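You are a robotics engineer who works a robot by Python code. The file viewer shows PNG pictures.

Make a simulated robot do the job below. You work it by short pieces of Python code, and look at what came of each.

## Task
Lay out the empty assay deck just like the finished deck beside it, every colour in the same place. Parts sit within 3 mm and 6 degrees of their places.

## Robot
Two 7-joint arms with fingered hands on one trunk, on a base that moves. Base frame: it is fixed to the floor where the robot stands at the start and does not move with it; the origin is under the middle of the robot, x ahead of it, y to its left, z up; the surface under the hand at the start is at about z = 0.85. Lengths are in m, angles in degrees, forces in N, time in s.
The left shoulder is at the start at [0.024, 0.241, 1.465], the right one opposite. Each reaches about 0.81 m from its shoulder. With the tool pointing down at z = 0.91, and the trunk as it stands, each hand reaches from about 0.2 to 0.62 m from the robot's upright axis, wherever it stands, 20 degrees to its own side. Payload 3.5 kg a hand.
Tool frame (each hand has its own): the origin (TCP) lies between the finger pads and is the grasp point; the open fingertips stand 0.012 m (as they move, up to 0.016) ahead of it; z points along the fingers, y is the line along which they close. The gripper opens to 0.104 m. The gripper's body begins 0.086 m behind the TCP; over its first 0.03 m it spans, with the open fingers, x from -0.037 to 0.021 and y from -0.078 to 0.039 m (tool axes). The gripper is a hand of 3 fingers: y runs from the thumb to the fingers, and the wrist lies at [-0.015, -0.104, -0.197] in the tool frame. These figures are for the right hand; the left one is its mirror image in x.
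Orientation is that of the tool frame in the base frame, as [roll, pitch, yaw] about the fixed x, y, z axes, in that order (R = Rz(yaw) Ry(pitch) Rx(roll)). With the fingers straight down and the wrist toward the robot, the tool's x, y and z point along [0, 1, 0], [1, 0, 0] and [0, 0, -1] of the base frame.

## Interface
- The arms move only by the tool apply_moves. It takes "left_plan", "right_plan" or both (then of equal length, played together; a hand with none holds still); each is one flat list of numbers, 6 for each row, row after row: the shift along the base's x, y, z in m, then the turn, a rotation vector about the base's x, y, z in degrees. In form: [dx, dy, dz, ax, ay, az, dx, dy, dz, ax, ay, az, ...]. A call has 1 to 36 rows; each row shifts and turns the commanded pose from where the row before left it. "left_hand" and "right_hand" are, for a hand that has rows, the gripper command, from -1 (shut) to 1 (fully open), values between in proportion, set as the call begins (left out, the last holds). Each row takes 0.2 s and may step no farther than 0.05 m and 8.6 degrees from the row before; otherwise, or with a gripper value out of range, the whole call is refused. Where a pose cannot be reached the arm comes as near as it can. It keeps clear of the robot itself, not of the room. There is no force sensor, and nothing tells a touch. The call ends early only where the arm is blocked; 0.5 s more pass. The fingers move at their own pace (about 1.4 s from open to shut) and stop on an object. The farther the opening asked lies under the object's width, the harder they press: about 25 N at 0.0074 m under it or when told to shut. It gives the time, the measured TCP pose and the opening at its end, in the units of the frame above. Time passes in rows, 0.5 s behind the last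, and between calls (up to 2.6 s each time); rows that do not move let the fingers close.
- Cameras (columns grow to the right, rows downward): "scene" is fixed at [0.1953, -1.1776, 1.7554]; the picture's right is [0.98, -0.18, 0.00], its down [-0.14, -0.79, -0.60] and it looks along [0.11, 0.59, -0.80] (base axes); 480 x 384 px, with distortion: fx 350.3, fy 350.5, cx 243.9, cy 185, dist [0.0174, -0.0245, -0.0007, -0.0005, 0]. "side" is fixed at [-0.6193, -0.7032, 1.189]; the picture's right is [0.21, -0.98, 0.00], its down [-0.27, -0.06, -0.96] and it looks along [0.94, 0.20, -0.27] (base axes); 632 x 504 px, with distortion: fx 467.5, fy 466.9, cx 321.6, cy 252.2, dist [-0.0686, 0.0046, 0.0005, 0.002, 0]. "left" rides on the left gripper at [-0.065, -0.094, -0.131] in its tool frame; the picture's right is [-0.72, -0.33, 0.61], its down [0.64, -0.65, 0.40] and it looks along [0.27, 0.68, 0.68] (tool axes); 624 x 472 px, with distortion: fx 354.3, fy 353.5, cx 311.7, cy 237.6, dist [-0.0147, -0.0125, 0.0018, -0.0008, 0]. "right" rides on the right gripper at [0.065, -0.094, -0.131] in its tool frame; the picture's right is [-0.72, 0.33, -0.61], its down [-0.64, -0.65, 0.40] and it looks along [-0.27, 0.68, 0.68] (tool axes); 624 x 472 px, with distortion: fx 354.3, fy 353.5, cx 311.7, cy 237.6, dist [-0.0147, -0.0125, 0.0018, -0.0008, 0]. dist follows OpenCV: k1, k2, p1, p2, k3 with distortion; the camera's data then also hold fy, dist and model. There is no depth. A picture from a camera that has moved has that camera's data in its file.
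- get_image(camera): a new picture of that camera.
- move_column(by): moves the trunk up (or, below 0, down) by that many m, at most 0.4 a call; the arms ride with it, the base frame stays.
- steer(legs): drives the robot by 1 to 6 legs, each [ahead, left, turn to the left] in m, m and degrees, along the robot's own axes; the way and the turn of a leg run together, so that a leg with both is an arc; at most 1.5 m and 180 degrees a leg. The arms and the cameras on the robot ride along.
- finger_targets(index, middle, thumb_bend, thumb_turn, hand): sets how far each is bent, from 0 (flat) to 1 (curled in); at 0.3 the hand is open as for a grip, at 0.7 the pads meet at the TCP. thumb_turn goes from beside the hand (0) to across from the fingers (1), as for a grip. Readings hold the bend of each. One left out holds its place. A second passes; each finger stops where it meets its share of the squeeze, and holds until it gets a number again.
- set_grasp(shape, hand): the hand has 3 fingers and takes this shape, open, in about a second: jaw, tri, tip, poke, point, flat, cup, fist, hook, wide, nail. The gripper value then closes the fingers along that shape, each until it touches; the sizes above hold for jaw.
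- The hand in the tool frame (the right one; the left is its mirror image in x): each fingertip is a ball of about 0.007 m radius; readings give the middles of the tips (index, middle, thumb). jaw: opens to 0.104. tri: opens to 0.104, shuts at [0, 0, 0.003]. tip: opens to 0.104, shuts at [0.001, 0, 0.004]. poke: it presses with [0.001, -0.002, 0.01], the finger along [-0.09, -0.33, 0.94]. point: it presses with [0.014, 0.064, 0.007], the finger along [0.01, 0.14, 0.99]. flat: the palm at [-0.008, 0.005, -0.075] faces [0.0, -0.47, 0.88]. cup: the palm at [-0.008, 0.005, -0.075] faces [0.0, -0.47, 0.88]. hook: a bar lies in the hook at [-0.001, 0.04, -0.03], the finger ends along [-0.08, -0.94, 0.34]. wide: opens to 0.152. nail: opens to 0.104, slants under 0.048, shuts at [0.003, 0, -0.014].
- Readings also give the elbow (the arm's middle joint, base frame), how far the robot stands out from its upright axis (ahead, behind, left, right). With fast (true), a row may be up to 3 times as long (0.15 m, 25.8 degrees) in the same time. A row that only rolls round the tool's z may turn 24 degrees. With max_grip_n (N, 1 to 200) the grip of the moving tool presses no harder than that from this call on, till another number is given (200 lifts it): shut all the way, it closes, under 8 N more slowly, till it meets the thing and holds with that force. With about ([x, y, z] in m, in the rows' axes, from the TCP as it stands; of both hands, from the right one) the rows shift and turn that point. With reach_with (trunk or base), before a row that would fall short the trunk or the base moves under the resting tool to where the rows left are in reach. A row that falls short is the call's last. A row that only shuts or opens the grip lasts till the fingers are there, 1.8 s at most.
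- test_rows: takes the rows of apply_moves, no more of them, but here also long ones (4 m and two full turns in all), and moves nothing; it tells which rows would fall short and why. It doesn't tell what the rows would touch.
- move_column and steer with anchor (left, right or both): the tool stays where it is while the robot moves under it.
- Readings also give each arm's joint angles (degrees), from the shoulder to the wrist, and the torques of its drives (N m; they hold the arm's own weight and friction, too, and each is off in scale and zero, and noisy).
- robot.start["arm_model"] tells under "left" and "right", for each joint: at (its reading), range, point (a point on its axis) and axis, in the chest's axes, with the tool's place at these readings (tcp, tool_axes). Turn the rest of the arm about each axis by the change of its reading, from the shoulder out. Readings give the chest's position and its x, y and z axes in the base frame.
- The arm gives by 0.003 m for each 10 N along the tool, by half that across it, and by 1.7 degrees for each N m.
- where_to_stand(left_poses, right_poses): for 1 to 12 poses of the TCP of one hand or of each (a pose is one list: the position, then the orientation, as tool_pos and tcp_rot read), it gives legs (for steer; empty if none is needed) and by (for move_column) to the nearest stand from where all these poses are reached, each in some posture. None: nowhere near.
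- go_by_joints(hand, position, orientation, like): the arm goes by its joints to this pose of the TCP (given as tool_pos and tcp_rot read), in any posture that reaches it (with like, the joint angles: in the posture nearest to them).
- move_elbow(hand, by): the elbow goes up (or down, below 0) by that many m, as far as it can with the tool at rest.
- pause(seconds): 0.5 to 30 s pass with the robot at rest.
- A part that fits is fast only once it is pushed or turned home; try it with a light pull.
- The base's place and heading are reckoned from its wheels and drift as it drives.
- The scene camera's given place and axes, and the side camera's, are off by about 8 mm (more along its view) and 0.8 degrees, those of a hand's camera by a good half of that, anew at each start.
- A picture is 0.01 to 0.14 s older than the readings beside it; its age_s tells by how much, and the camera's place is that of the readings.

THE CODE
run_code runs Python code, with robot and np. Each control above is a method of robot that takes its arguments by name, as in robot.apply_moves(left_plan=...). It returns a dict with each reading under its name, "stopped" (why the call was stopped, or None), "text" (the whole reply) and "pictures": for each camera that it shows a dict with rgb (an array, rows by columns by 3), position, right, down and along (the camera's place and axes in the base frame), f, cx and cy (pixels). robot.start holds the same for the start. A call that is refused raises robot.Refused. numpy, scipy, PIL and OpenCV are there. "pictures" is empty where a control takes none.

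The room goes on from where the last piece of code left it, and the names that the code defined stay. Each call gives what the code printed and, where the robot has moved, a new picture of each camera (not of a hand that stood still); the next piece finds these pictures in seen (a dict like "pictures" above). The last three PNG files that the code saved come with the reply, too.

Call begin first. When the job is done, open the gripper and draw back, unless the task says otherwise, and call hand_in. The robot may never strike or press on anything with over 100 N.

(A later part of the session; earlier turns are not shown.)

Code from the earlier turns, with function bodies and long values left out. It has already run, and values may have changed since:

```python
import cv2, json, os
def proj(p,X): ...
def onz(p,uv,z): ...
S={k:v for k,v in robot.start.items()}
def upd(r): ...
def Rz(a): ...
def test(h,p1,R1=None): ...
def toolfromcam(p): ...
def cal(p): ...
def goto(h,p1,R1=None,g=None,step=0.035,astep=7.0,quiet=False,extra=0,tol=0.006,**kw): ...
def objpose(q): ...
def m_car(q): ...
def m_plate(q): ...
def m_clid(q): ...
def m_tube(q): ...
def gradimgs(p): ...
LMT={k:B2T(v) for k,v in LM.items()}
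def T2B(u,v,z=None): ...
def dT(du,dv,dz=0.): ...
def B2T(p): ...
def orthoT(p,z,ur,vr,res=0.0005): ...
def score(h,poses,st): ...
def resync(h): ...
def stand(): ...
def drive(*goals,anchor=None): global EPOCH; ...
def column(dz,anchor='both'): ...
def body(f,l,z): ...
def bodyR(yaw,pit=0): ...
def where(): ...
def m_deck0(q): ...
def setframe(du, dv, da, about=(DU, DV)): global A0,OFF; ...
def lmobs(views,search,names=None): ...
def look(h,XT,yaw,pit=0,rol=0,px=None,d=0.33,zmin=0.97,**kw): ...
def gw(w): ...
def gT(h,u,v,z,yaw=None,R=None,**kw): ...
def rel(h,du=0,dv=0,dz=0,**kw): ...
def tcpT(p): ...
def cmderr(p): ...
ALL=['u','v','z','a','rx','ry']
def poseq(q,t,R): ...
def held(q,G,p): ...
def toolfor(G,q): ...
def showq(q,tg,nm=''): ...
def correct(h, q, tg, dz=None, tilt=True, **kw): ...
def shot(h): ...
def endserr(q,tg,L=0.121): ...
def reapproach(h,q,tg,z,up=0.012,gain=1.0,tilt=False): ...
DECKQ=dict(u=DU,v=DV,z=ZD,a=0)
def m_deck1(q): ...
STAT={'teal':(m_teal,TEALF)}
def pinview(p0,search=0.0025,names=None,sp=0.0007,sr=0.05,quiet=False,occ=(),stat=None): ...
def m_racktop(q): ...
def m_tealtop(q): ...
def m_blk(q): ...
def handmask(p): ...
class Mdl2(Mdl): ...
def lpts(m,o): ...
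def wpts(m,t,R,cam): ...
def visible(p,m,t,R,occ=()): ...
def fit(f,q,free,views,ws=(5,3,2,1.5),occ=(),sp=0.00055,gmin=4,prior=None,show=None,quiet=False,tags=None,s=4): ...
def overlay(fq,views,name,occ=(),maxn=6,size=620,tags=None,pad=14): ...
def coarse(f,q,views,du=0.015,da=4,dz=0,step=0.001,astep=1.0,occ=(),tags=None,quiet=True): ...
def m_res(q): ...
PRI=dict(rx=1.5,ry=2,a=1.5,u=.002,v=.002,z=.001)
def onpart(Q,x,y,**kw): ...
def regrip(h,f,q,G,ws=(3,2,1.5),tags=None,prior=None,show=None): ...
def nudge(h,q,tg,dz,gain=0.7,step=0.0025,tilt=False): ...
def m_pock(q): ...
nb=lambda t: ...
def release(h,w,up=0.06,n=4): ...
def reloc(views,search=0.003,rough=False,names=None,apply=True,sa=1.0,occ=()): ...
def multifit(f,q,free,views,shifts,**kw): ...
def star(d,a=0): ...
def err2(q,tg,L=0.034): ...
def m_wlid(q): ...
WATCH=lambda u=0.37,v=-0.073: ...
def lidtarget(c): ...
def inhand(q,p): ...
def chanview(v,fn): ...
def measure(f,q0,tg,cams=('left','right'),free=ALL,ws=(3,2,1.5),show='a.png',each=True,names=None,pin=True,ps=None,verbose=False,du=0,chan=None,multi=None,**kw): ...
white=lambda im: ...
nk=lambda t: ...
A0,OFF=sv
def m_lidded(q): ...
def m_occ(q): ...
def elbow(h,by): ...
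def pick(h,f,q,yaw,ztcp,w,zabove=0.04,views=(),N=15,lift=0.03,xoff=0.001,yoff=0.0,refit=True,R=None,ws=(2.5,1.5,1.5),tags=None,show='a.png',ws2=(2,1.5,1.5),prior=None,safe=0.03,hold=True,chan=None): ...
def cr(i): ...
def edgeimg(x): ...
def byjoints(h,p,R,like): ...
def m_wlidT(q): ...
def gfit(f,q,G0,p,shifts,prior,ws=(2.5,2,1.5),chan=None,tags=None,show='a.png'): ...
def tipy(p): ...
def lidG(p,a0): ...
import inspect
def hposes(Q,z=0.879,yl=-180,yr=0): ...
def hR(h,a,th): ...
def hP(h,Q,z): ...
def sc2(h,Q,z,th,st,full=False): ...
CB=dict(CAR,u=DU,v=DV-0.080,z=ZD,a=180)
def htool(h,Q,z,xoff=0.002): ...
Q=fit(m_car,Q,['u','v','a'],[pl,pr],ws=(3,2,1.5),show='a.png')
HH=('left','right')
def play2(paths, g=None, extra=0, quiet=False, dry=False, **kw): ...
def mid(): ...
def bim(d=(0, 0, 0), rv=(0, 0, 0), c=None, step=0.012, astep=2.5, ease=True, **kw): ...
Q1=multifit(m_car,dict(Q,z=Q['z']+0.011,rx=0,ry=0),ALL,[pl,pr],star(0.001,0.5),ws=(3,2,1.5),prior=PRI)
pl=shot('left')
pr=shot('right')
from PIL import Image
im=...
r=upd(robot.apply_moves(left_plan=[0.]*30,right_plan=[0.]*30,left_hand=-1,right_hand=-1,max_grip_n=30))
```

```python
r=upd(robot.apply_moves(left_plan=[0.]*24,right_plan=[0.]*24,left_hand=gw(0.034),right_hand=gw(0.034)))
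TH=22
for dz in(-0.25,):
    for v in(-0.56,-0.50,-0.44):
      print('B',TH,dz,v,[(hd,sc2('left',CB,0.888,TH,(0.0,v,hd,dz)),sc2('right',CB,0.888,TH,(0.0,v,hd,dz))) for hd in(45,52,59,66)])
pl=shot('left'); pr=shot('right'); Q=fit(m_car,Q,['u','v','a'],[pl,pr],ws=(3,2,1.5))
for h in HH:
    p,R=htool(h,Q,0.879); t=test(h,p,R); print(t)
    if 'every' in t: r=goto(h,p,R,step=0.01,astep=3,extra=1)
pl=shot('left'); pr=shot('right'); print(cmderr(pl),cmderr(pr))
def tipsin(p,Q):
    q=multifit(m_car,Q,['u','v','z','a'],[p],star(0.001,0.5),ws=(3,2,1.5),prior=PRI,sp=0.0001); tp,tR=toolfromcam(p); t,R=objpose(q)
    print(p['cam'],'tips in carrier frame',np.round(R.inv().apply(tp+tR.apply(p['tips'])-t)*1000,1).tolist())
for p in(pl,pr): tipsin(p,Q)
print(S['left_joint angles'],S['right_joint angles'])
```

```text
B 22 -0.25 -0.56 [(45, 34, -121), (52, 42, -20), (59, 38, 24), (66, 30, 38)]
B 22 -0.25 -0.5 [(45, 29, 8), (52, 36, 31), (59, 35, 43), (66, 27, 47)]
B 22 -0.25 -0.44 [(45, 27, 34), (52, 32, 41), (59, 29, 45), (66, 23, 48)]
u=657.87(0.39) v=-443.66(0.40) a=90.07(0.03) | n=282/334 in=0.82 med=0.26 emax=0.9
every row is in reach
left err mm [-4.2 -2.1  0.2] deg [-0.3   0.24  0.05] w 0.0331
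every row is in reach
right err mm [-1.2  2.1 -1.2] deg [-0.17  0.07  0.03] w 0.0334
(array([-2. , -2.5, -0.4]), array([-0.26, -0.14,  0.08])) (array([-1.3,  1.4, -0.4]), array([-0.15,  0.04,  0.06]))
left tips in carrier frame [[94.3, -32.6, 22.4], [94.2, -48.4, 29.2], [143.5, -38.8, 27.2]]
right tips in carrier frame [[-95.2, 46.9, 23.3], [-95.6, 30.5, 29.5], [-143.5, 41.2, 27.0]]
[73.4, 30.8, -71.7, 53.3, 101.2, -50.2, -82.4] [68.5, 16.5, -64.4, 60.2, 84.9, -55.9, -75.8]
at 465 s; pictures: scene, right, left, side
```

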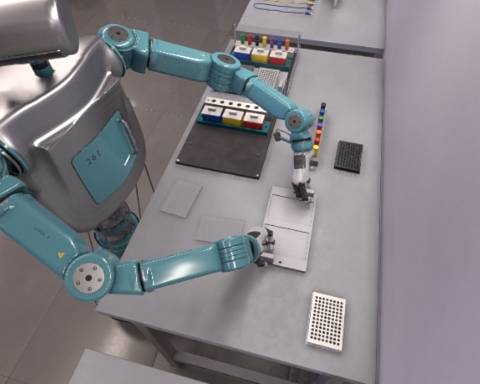

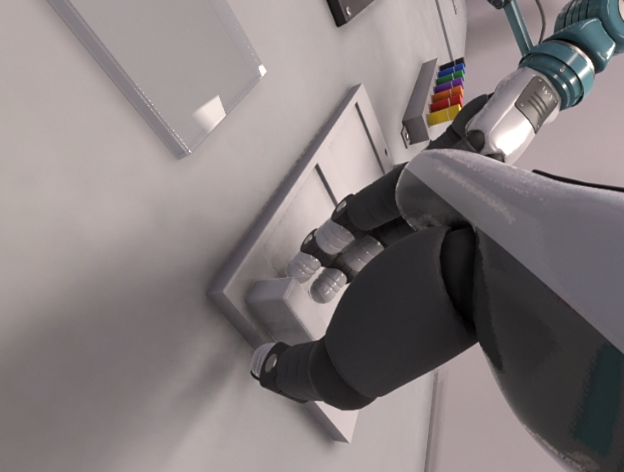

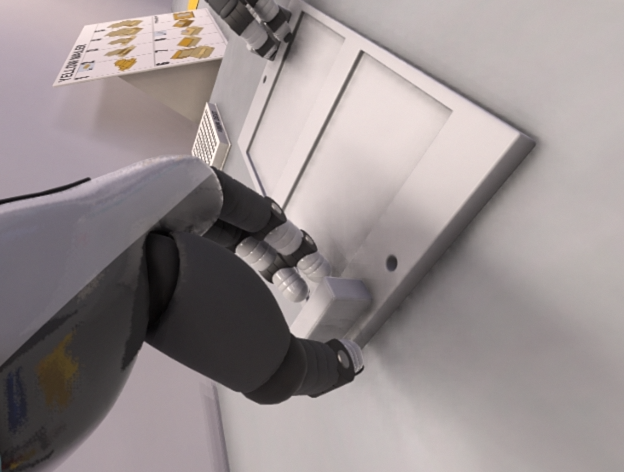

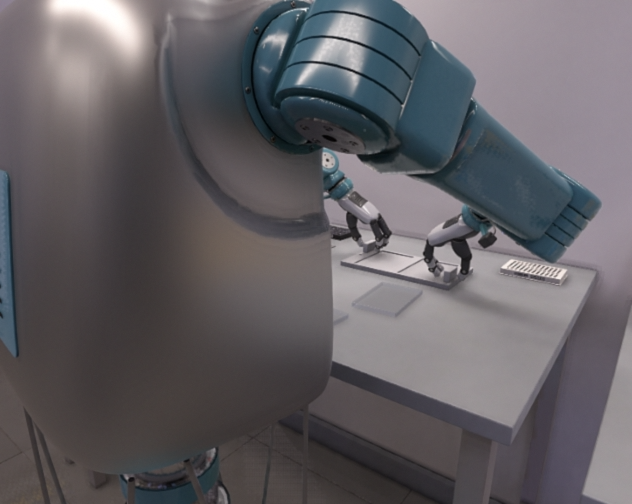

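```python
rel('left',dv=0.001,quiet=True)
r=upd(robot.apply_moves(left_plan=[0.]*36,right_plan=[0.]*36,left_hand=-1,right_hand=-1,max_grip_n=22))
for h in HH: print(h,S[h+'_grip_width'],S[h+'_fingertips'],S[h+'_bend'])
pl=shot('left'); pr=shot('right')
for p in(pl,pr): tipsin(p,Q)
im=np.hstack([cv2.resize(pl['rgb'][200:400,200:420],None,fx=3,fy=3,interpolation=cv2.INTER_CUBIC),cv2.resize(pr['rgb'][200:400,200:420],None,fx=3,fy=3,interpolation=cv2.INTER_CUBIC)]); Image.fromarray(im).save('a.png')
```

```text
left 0.0069 [[-0.0009, 0.0103, 0.0044], [0.011, 0.011, 0.0025], [0.0009, -0.0134, 0.0027]] [0.67, 0.68, 0.66, 1.0]
right 0.0073 [[0.0087, 0.0099, 0.004], [-0.0102, 0.0104, 0.0031], [0.0007, -0.0136, 0.0023]] [0.67, 0.67, 0.66, 1.0]
left tips in carrier frame [[108.3, -35.3, 23.9], [107.7, -45.6, 30.1], [132.1, -36.2, 26.0]]
right tips in carrier frame [[-109.8, 47.9, 22.6], [-109.2, 30.7, 30.6], [-133.2, 41.0, 27.2]]
at 469 s; pictures: scene, right, left, side, a.png
```

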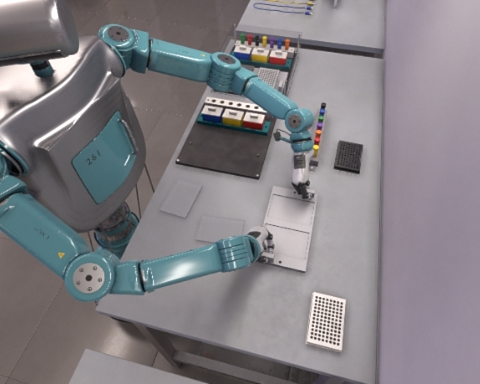

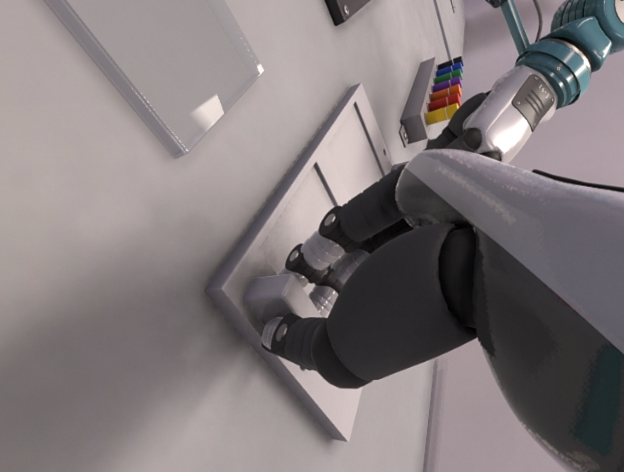

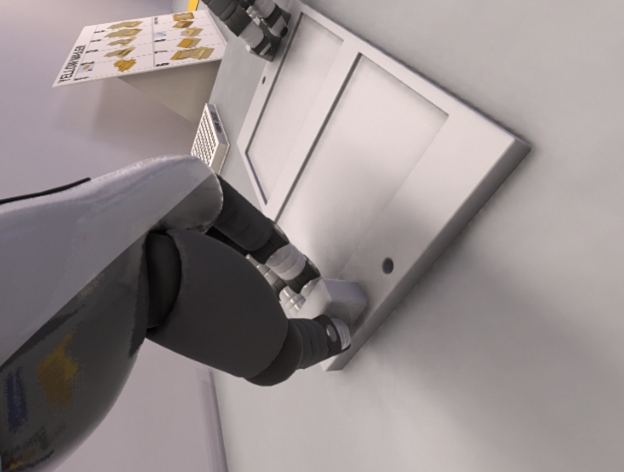

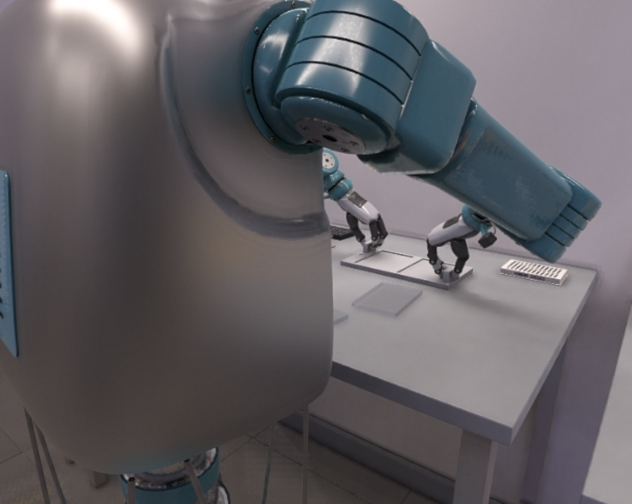

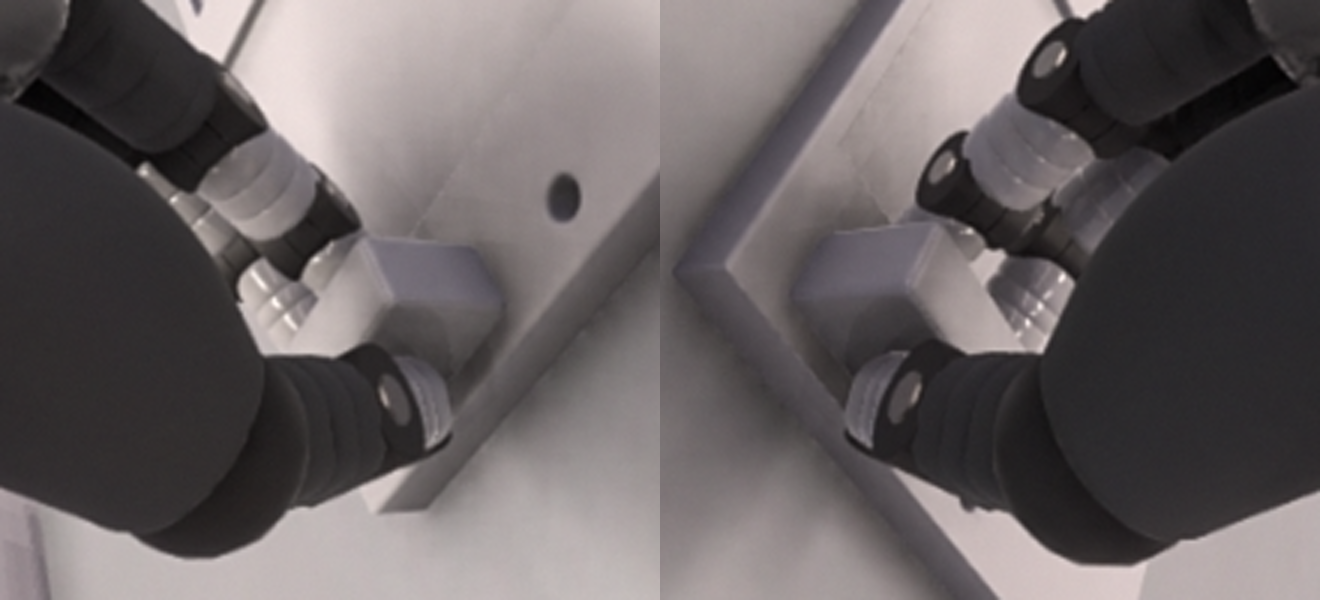

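```python
r=bim((0,0,0.04),step=0.005,extra=1)
def carq(Qg,show=None,free=ALL,ps=None,ws=(3,2,1.5)):
    ps=ps or [shot('left'),shot('right')]
    q=multifit(m_car,Qg,free,ps,star(0.0012,0.5),ws=ws,prior=dict(PRI,u=0.004,v=0.004,z=0.003))
    if show: overlay([(m_car,q)],[dict(cal(p),position=cal(p)['position']+q['_e'][k],fixed=True) for k,p in enumerate(ps)],show)
    return q,ps
Q1,ps=carq(dict(Q,z=Q['z']+0.039,rx=0,ry=0)); showq(Q1,Q,'lifted n%d %.2f'%(Q1['_n'],Q1['_in']))
GC={h:inhand(Q1,p) for h,p in zip(HH,ps)}
def carnow(ps=None):
    ps=ps or [shot('left'),shot('right')]; qs=[held(Q1,GC[h],p) for h,p in zip(HH,ps)]
    if abs(qs[0]['a']-qs[1]['a'])>180: qs[1]['a']+=360*np.sign(qs[0]['a']-qs[1]['a'])
    q=dict(qs[0],**{k:0.5*(qs[0][k]+qs[1][k]) for k in ALL}); q['a']%=360
    print('carrier',np.round([q[k] for k in ALL],4),ALL,'L-R mm',np.round([(qs[0][k]-qs[1][k])*1000 for k in 'uvz'],1),'w',S['left_grip_width'],S['right_grip_width']); return q,ps
def carto(u,v,z,a,**kw):
    q,_=carnow(); return bim((u-q['u'],v-q['v'],z-q['z']),(0,0,a-q['a']),c=T2B(q['u'],q['v'],q['z']),**kw)
r=carto(0.52,-0.46,0.89,98,extra=1)
q,ps=carnow(); q,_=carq(q,'a.png',ps=ps); print(np.round([q[k] for k in ALL],4)); print(S['left_fingertips'],S['right_fingertips'])
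```

```text
left err mm [-1.1 -1.9  0.6] [-0.4  0.1  0.3] w 0.007
right err mm [-1.4 -0.3 -0.7] [-0.1  0.2  0.2] w 0.0061
lifted n298 0.88 off mm: du 0.48 dv -0.26 dz 40.31  da 0.81 rx 0.30 ry 0.15
carrier [ 0.6584 -0.4439  0.8885 90.8755  0.2987  0.1524] ['u', 'v', 'z', 'a', 'rx', 'ry'] L-R mm [0. 0. 0.] w 0.007 0.0061
left err mm [-1.6 -1.5  1. ] [-0.2  0.2  0.1] w 0.0066
right err mm [-1.3 -0.4 -2.2] [ 0.1 -0.  -0.4] w 0.0067
carrier [ 5.19800e-01 -4.59100e-01  8.90100e-01  9.77158e+01  3.28200e-01
 -1.27000e-02] ['u', 'v', 'z', 'a', 'rx', 'ry'] L-R mm [-2.9  2.4 -0.1] w 0.0066 0.0067
[ 0.5172 -0.4593  0.8891 97.8236  2.4942 -0.831 ]
[[-0.0096, 0.01, 0.0051], [0.0113, 0.0108, 0.0036], [-0.0013, -0.0139, 0.0031]] [[0.0058, 0.0104, 0.0038], [-0.0106, 0.0111, 0.0037], [0.0001, -0.013, 0.0026]]
at 474 s; pictures: scene, right, left, side, a.png
```

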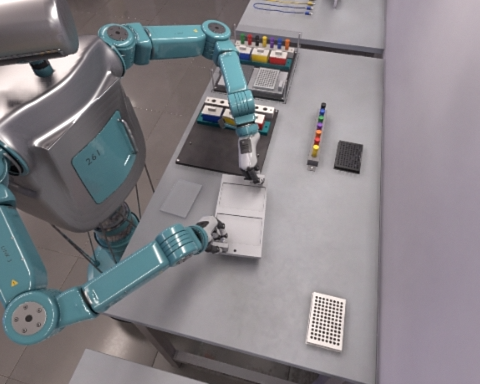

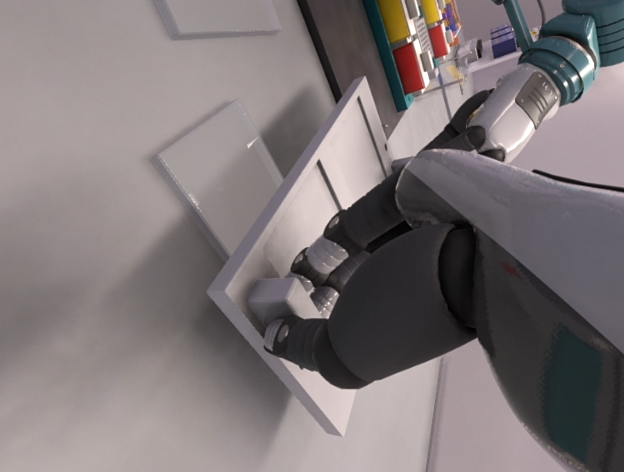

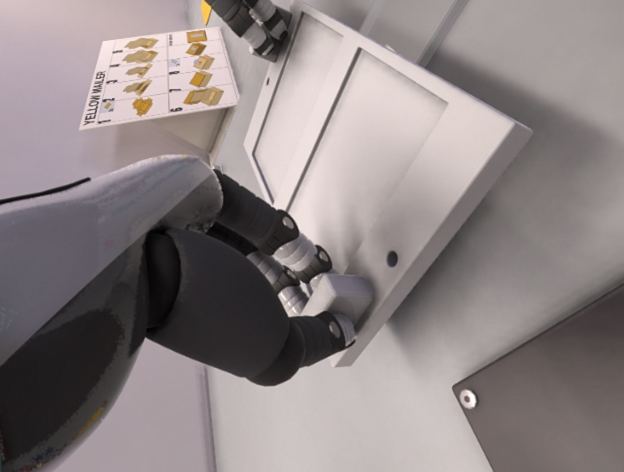

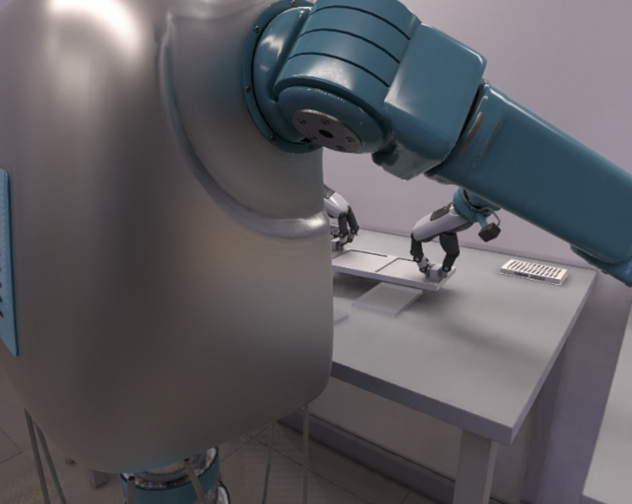

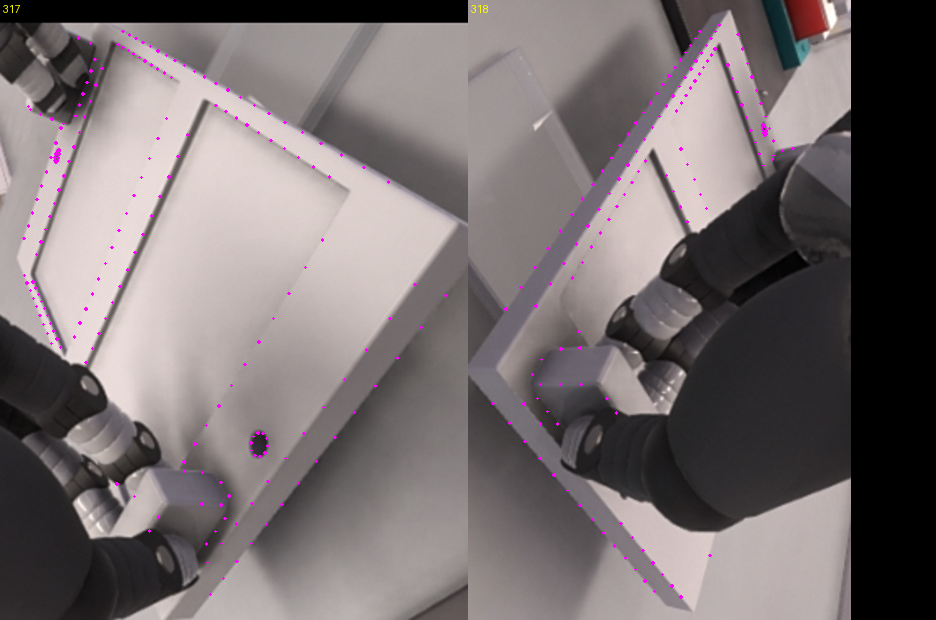

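```python
def chk(show=None):
    global Q1,GC
    q,ps=carnow(); q,_=carq(q,show,ps=ps); print('  fit',np.round([q[k] for k in ALL],4),q['_n'],round(q['_in'],2))
    if q['_in']>0.75 and q['_n']>150:
        Q1=q; GC={h:inhand(q,p) for h,p in zip(HH,ps)}
    for h,p in zip(HH,ps):
        tp,tR=toolfromcam(p); t,R=objpose(q); print('  ',h,np.round(R.inv().apply(tp+tR.apply(p['tips'])-t)*1000).tolist(),S[h+'_joint angles'])
    return q,ps
drive((0.0,-0.53,-7.3),(0.0,-0.53,15))
q,ps=chk()
r=carto(0.505,-0.459,0.89,128,extra=1)
q,ps=chk('a.png')
```

```text
stand [ 4.0000e-03 -5.3100e-01  1.5269e+01 -2.4900e-01] 
carrier [  0.4752  -0.348    0.8896 120.0243   0.4092  -0.1674] ['u', 'v', 'z', 'a', 'rx', 'ry'] L-R mm [-3.9 -1.7 -0.9] w 0.0073 0.0074
  fit [  0.4753  -0.3483   0.89   119.8822   1.067   -0.531 ] 302 0.87
   left [[109.0, -34.0, 24.0], [108.0, -46.0, 29.0], [132.0, -36.0, 28.0]] [75.0, 55.4, -82.7, 111.3, 68.2, -42.7, -24.2]
   right [[-108.0, 46.0, 22.0], [-108.0, 30.0, 30.0], [-132.0, 41.0, 26.0]] [63.4, 38.1, -64.9, 100.8, 82.6, -58.5, -60.3]
carrier [  0.4753  -0.3483   0.89   119.8822   1.067   -0.531 ] ['u', 'v', 'z', 'a', 'rx', 'ry'] L-R mm [0. 0. 0.] w 0.0073 0.0074
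left err mm [1.8 0.1 2. ] [-0.3  0.1  0.1] w 0.0075
right err mm [-2.  -1.3 -1. ] [-0.3  0.1  0. ] w 0.0076
carrier [  0.5048  -0.4588   0.8913 128.0337   1.1916  -0.2825] ['u', 'v', 'z', 'a', 'rx', 'ry'] L-R mm [ 2.2 -0.   0.5] w 0.0075 0.0076
  fit [  0.5047  -0.4584   0.8912 127.5933   0.661   -0.6889] 299 0.89
   left [[109.0, -34.0, 23.0], [108.0, -46.0, 28.0], [133.0, -36.0, 27.0]] [71.4, 36.1, -80.4, 114.2, 42.9, -58.9, 7.7]
   right [[-108.0, 46.0, 23.0], [-108.0, 30.0, 31.0], [-131.0, 41.0, 27.0]] [61.1, 48.2, -57.6, 90.8, 100.9, -68.4, -90.0]
at 480 s; pictures: scene, right, left, side, a.png
```

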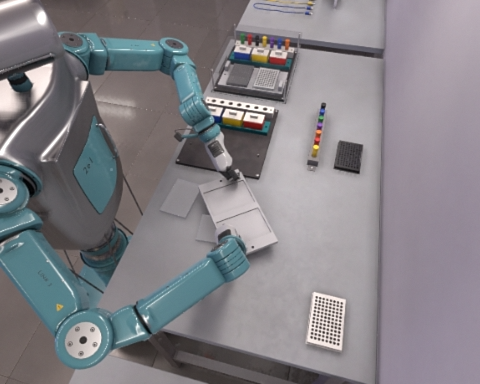

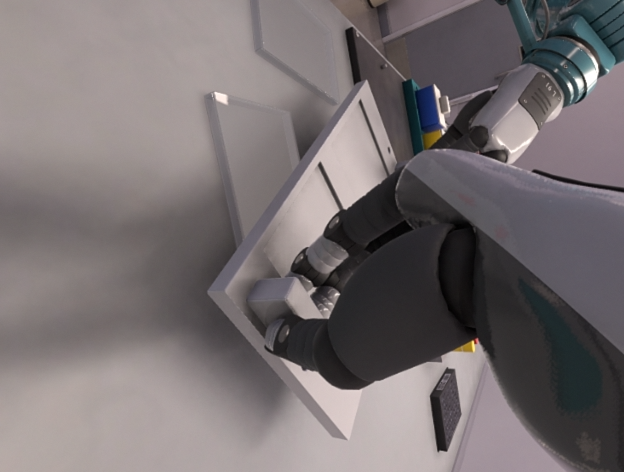

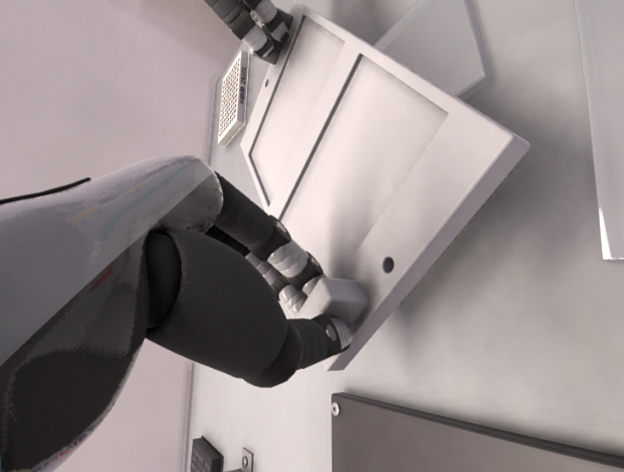

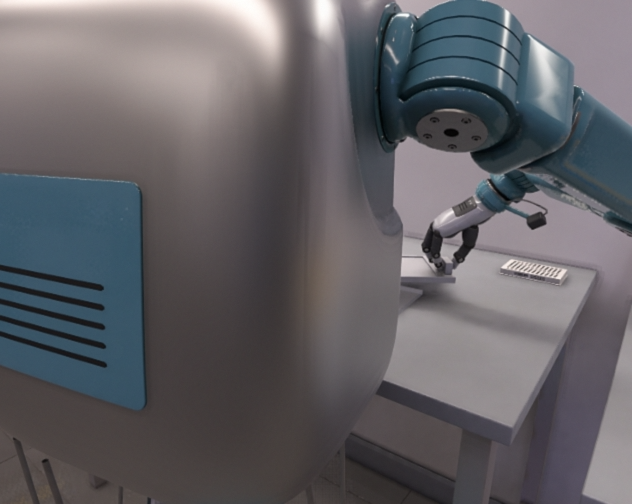

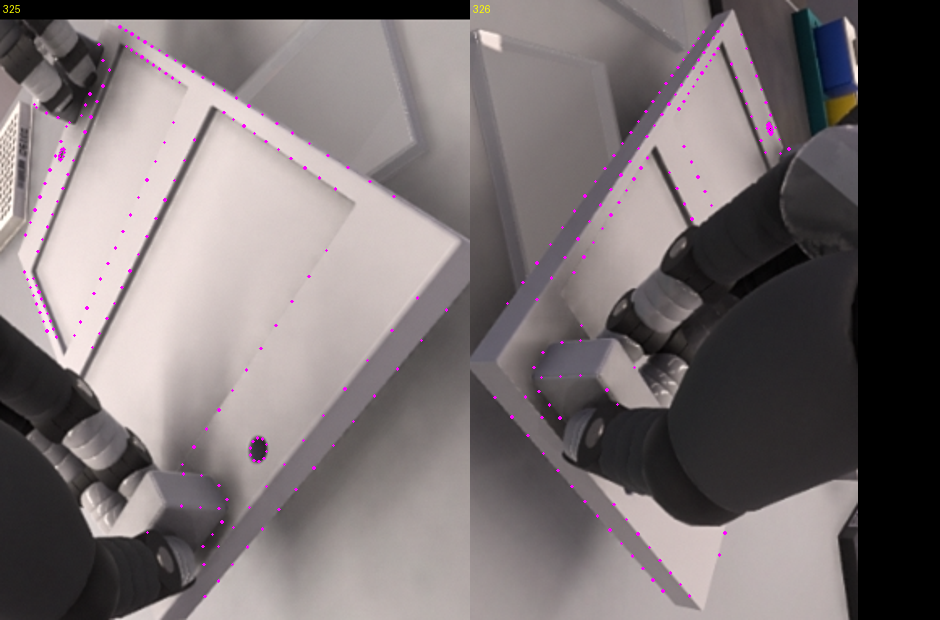

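```python
print({h:[j['range'] for j in robot.start['arm_model'][h]['joints']] if 'joints' in robot.start['arm_model'][h] else robot.start['arm_model'][h].keys() for h in HH})
u,v,hd,_=stand(); drive((u,v,38))
q,ps=chk()
u,v,hd,_=stand(); B=np.array([u,v,0]); turn=61-hd
c=B+Rz(-turn).apply(np.array([0.402,-0.228,0])-B); print(c,180-turn)
r=carto(c[0],c[1],0.89,180-turn,extra=1)
q,ps=chk('a.png')
```

```text
{'left': dict_keys(['at', 'range', 'point', 'axis', 'slides', 'tcp', 'tool_axes']), 'right': dict_keys(['at', 'range', 'point', 'axis', 'slides', 'tcp', 'tool_axes'])}
stand [ 4.0000e-03 -5.2700e-01  3.8769e+01 -2.4900e-01] 
carrier [  0.4357  -0.264    0.8903 151.1567   0.7153  -0.7335] ['u', 'v', 'z', 'a', 'rx', 'ry'] L-R mm [-1.  -0.6  0.6] w 0.007 0.0074
  fit [  0.4358  -0.2638   0.8902 151.4246   0.9191  -0.7465] 293 0.88
   left [[109.0, -33.0, 24.0], [108.0, -46.0, 30.0], [133.0, -36.0, 28.0]] [71.4, 36.1, -80.4, 114.2, 42.9, -58.9, 7.7]
   right [[-108.0, 46.0, 23.0], [-107.0, 30.0, 31.0], [-131.0, 40.0, 27.0]] [61.2, 48.1, -57.6, 90.7, 100.9, -68.4, -90.0]
[ 0.48538761 -0.400739    0.        ] 157.76895557687487
carrier [  0.4358  -0.2638   0.8902 151.4246   0.9191  -0.7465] ['u', 'v', 'z', 'a', 'rx', 'ry'] L-R mm [-0. -0.  0.] w 0.007 0.0074
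left err mm [-0.1 -2.   0.1] [-0.2 -0.1 -0.2] w 0.0069
right err mm [ 0.5 -0.2 -0.3] [ 0.3  0.2 -0.3] w 0.0064
carrier [  0.484   -0.4008   0.8904 157.5707   0.8115  -0.8897] ['u', 'v', 'z', 'a', 'rx', 'ry'] L-R mm [-3.2 -3.3 -0.1] w 0.0069 0.0064
  fit [  0.4835  -0.4027   0.8888 157.5185   1.3424  -1.4416] 288 0.88
   left [[110.0, -33.0, 24.0], [109.0, -46.0, 30.0], [134.0, -36.0, 27.0]] [68.6, 8.8, -83.8, 109.3, 27.0, -78.9, 28.1]
   right [[-110.0, 46.0, 23.0], [-108.0, 27.0, 32.0], [-133.0, 40.0, 27.0]] [55.2, 61.4, -50.3, 83.3, 113.0, -80.8, -114.3]
at 486 s; pictures: scene, right, left, side, a.png
```

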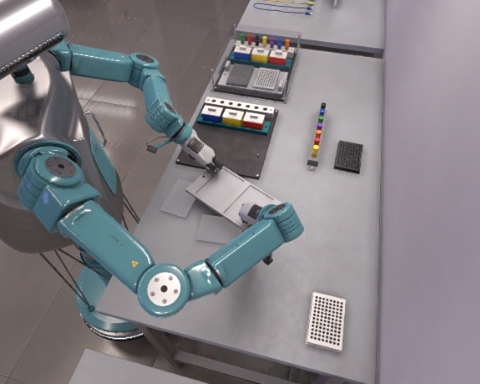

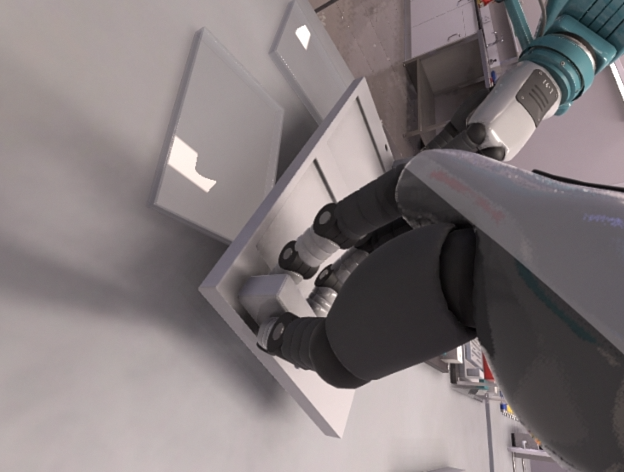

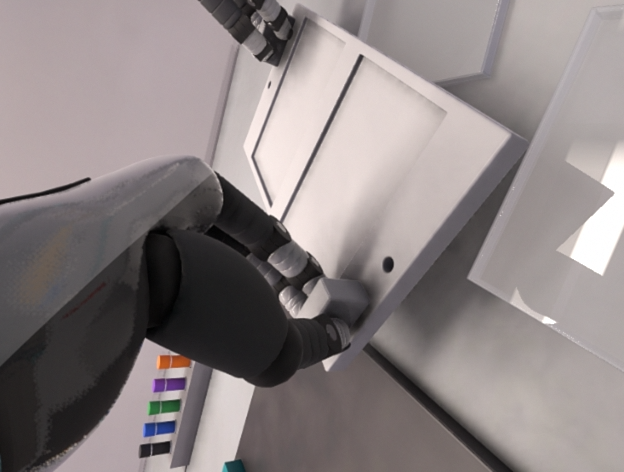

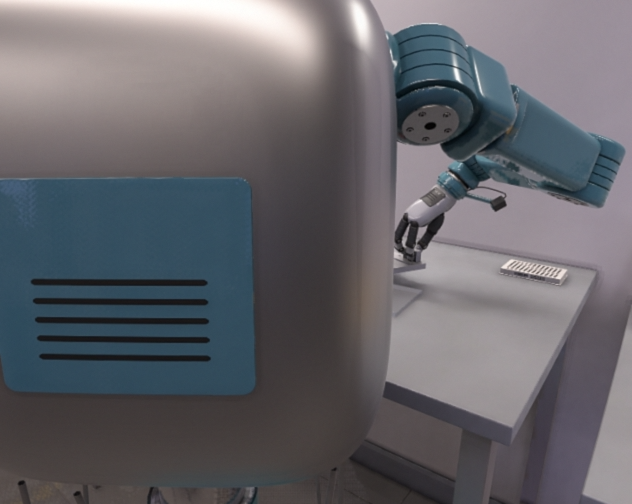

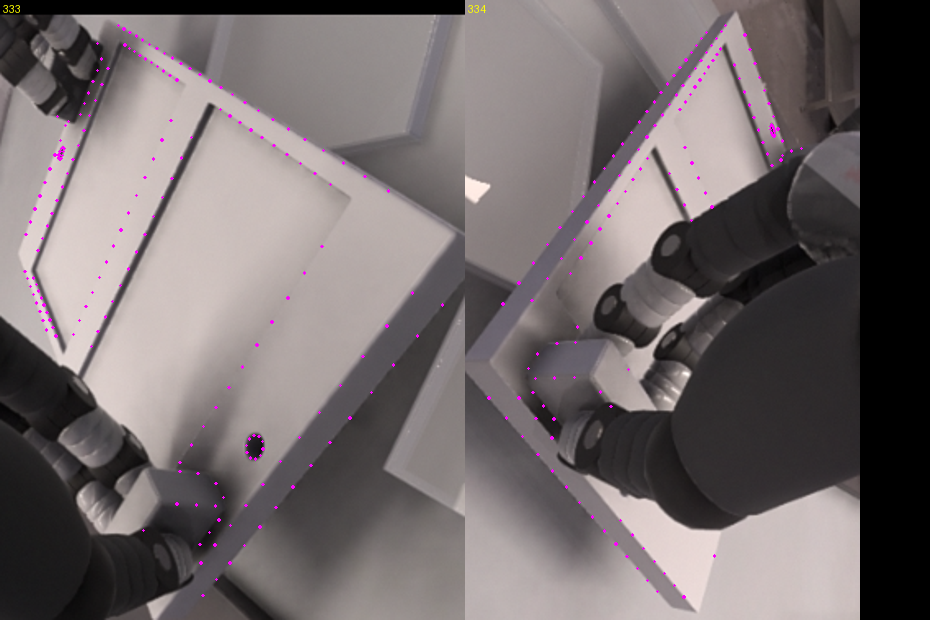

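```python
print(robot.start['arm_model']['right']['range'])
u,v,hd,_=stand(); drive((u,v,60.5))
q,ps=chk()
print(LMT)
```

```text
[[-66.0, 170.0], [-23.0, 147.0], [-147.0, 147.0], [2.0, 144.0], [-164.0, 164.0], [-115.0, 115.0], [-172.0, 172.0]]
stand [ 4.0000e-03 -5.2600e-01  6.0569e+01 -2.5000e-01] 
carrier [  0.405   -0.2345   0.8896 179.1997   1.4053  -1.3084] ['u', 'v', 'z', 'a', 'rx', 'ry'] L-R mm [2.5 4.4 1.5] w 0.0069 0.0063
  fit [  0.4046  -0.2333   0.8904 179.2299   1.4893  -1.2096] 303 0.87
   left [[108.0, -34.0, 25.0], [107.0, -47.0, 30.0], [132.0, -37.0, 28.0]] [68.6, 8.9, -83.7, 109.3, 27.0, -78.9, 28.1]
   right [[-109.0, 48.0, 22.0], [-107.0, 30.0, 30.0], [-130.0, 41.0, 27.0]] [55.3, 61.5, -50.4, 83.3, 112.9, -80.9, -114.4]
{'cFR': array([0.54567928, 0.10903359, 0.95065265]), 'fFR': array([0.53954673, 0.116147  , 0.86271804]), 'eFL': array([0.5298, 0.0378, 0.8627]), 'cNR': array([0.25986704, 0.10893022, 0.95072576]), 'fNR': array([0.26585998, 0.115896  , 0.86243352]), 'eNL': array([0.2558, 0.0378, 0.8627]), 'cNL': array([0.25981998, 0.44472799, 0.95074606]), 'pN3': array([ 0.2718, -0.2032,  0.8695]), 'pF3': array([ 0.5138, -0.2032,  0.8695]), 'eFR': array([ 0.5298, -0.2842,  0.8627]), 'eNR': array([ 0.2558, -0.2842,  0.8627])}
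at 487 s; pictures: scene, right, left, side
```

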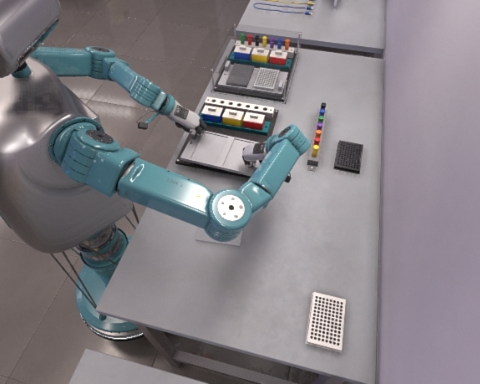

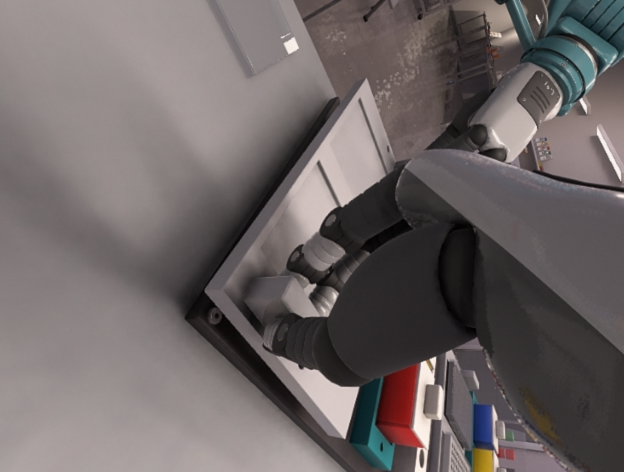

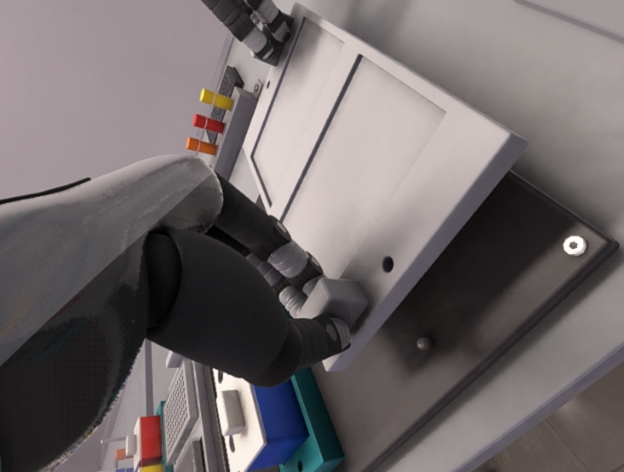

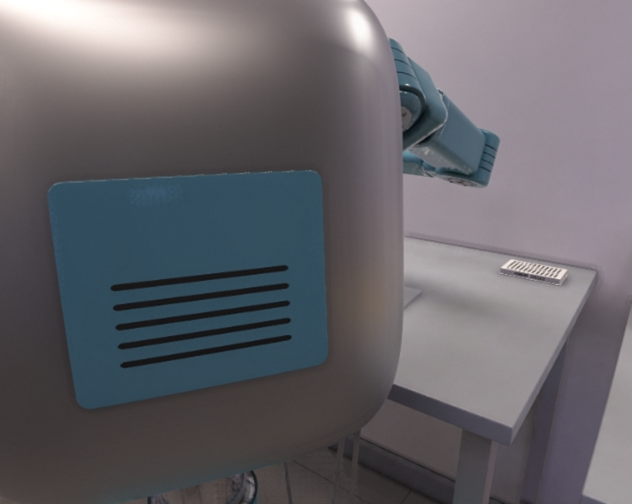

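```python
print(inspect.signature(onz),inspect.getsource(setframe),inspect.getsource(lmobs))
pl,pr=ps
obs=[(pl,(574,245),'eNR'),(pl,(424,342),'pN3'),(pr,(215,317),'eFR')]
for p,uv,n in obs: print(n,np.round((B2T(onz(cal(p),uv,LMT[n][2]))-LMT[n])*1000,1))
```

```text
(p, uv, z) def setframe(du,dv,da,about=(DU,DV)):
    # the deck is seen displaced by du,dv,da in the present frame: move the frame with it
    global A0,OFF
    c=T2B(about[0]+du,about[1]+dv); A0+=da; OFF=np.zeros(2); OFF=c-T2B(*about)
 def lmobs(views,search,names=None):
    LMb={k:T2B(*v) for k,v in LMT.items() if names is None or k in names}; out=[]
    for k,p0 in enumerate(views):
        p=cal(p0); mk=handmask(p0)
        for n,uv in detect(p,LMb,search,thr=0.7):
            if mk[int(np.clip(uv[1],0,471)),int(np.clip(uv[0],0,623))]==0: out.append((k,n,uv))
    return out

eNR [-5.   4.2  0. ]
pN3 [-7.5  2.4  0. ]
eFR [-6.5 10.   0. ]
at 487 s; pictures: none, as the robot has not moved
```

```python
setframe(-0.006,0.0065,0.6)
q,ps=chk()
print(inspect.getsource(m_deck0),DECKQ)
ST2=dict(STAT,deck=(m_deck0,DECKQ))
V=[pinview(p,search=0.004,sp=0.003,sr=0.1,occ=[(m_car,q)],stat=ST2) for p in ps]
def drawall(v,items,sc=2):
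    im=cv2.resize(v['rgb'],None,fx=sc,fy=sc,interpolation=cv2.INTER_CUBIC); im=(255*(im/255.)**0.7).astype(np.uint8)
    for f,qq in items:
        m=f(qq); t,R=objpose(qq); vv=dict(v); vis=visible(vv,m,t,R,[o for o in items if o[1] is not qq])
        for x,y in proj(v,t+R.apply(m.P[vis])): cv2.circle(im,(int(round((x+.5)*sc-.5)),int(round((y+.5)*sc-.5))),1,(255,0,255),-1)
    for n,X in LMT.items():
        x,y=proj(v,T2B(*X))
        if -10<x<700 and -10<y<500: cv2.drawMarker(im,(int((x+.5)*sc),int((y+.5)*sc)),(0,255,0),cv2.MARKER_CROSS,7,1)
    return im
qs=[multifit(m_car,q,ALL,[v],star(0.002,0.5),ws=(3,2,1.5),prior=dict(PRI,u=0.004,v=0.004,z=0.003),sp=0.0001) for v in V]
for qq,v,nm in zip(qs,V,('a.png','b.png')):
    showq(qq,CB,v['cam']); Image.fromarray(drawall(v,list(ST2.values())+[(m_car,qq)])).save(nm)
```

```text
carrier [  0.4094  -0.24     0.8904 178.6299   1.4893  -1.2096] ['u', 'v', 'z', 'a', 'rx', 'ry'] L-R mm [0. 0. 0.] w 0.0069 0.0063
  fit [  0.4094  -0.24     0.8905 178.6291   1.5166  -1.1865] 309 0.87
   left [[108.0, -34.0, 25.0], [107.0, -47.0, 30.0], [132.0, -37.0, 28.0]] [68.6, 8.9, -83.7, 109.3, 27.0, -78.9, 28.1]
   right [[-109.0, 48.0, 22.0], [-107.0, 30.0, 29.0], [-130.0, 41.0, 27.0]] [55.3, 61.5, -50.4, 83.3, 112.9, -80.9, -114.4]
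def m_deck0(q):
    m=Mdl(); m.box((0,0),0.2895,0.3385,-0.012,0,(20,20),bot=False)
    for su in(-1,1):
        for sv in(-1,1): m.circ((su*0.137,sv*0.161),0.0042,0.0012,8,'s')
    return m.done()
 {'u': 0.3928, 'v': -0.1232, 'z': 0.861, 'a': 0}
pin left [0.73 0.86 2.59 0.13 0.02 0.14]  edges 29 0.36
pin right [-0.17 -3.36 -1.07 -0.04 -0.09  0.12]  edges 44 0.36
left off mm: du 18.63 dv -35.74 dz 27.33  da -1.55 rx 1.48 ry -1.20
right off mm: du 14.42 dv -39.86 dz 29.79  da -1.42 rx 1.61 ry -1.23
at 487 s; pictures: a.png, b.png
```

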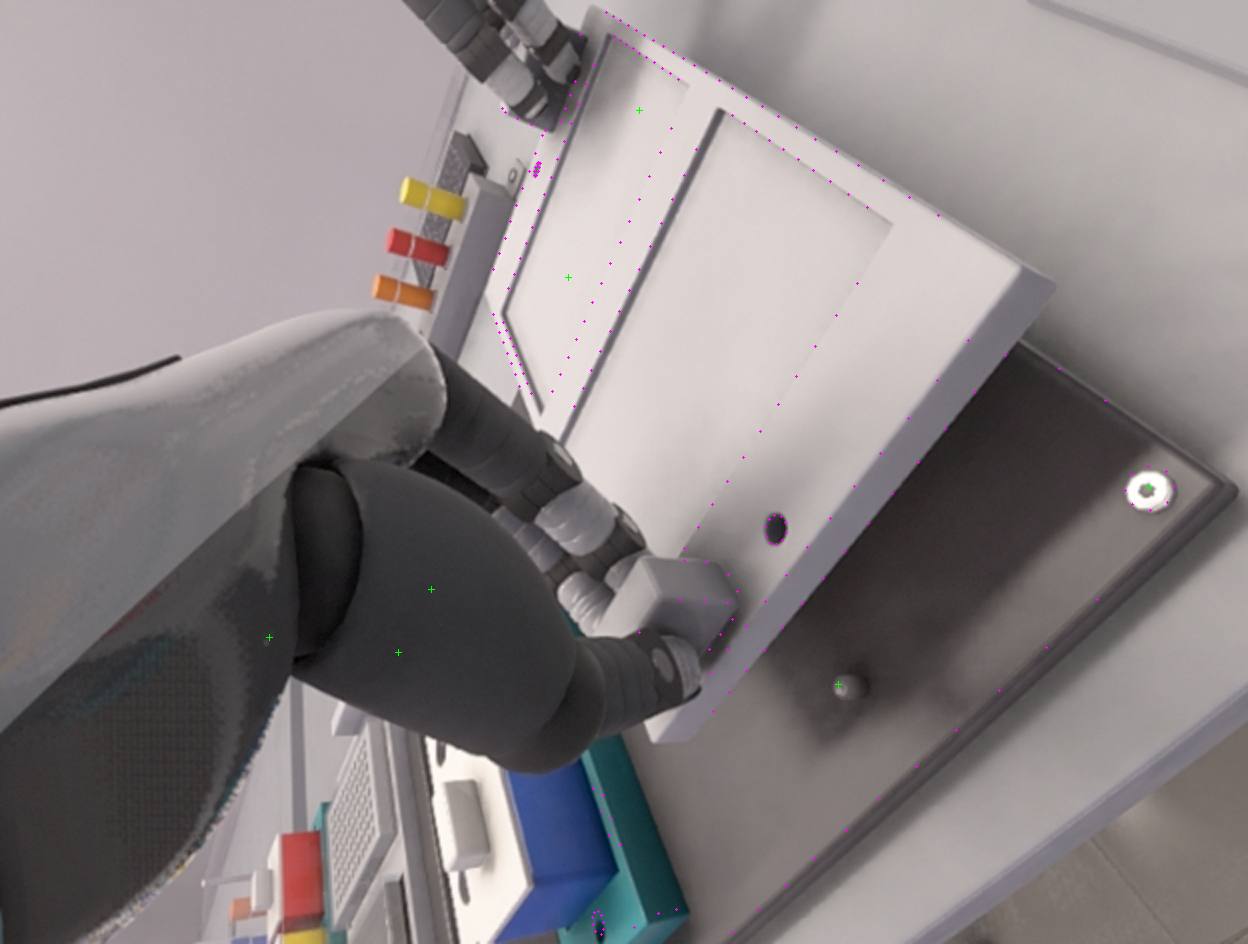

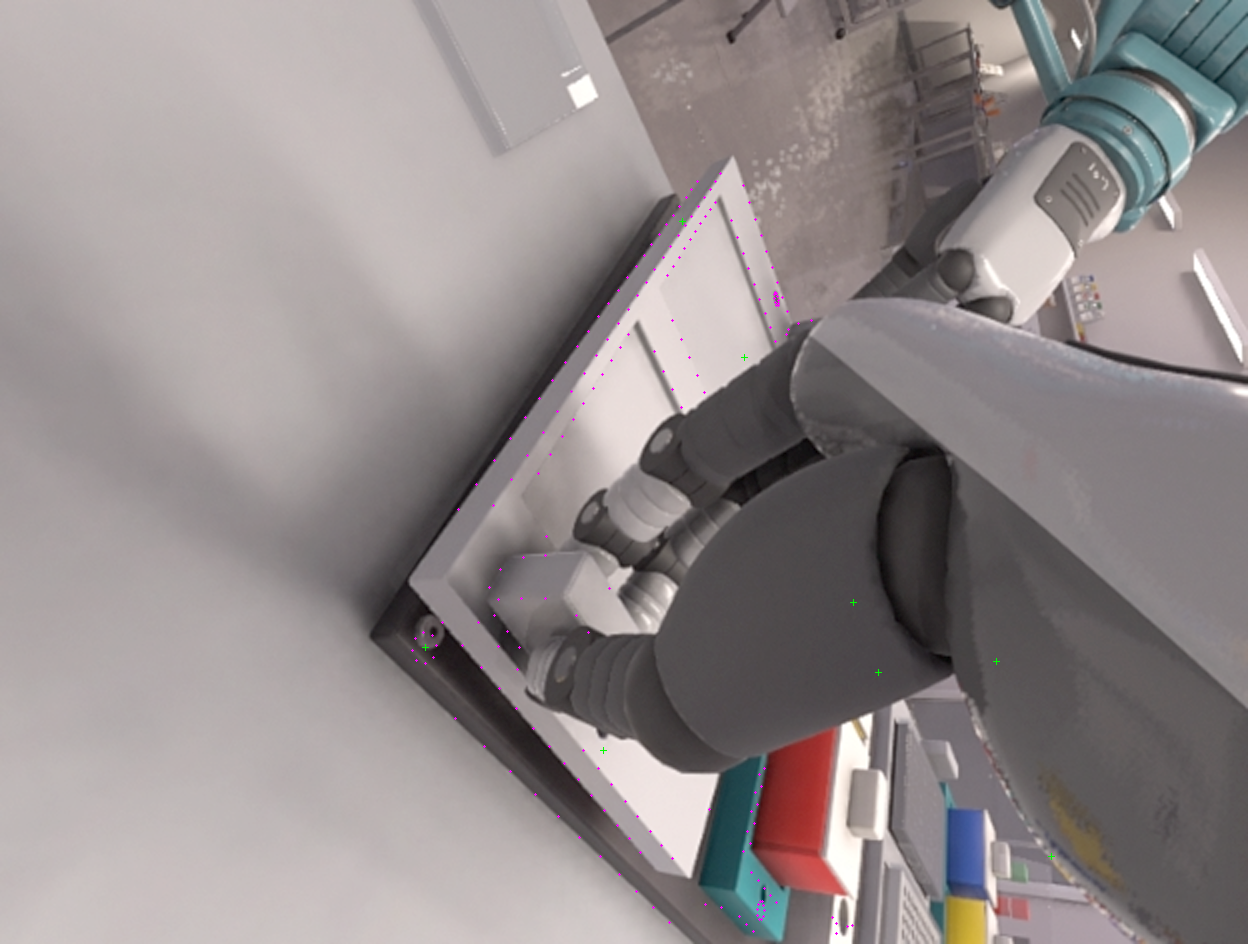

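```python
def carfix(q,tg,z,gain=1.0,tilt=1.0,**kw):
    t0,R0=objpose(q); t1,R1=objpose(dict(tg,z=z,rx=0,ry=0))
    d=Rz(-A0).apply(t1-t0); d[:2]*=gain; rv=Rz(-A0).apply((R1*R0.inv()).as_rotvec(degrees=True))*[tilt,tilt,gain]
    return bim(d,rv,c=t0,**kw)
r=carfix(q,CB,0.8785,step=0.006,astep=1.0,extra=2)
q,ps=chk()
V=[dict(cal(p),fixed=True,mask=handmask(p)) for p in ps]
for v,nm in zip(V,('a.png','b.png')): Image.fromarray(drawall(v,list(ST2.values())+[(m_car,q)])).save(nm)
```

```text
left err mm [-0.8 -0.9 -0.1] [-0.2 -0.  -0.1] w 0.0069
right err mm [-0.2  0.7 -0.5] [-0.1  0.2  0. ] w 0.0056
carrier [ 3.922000e-01 -2.026000e-01  8.779000e-01  1.800196e+02  2.199000e-01
 -1.074000e-01] ['u', 'v', 'z', 'a', 'rx', 'ry'] L-R mm [ 0.3 -0.9 -2.9] w 0.0069 0.0056
  fit [  0.3921  -0.2036   0.877  179.9726   0.3784  -0.2063] 309 0.83
   left [[108.0, -34.0, 24.0], [107.0, -47.0, 29.0], [132.0, -38.0, 27.0]] [67.0, 15.0, -83.9, 110.8, 24.3, -74.9, 27.2]
   right [[-109.0, 50.0, 23.0], [-108.0, 29.0, 34.0], [-131.0, 41.0, 28.0]] [57.3, 54.8, -51.5, 80.4, 108.7, -79.6, -113.6]
at 490 s; pictures: scene, right, left, side, a.png, b.png
```

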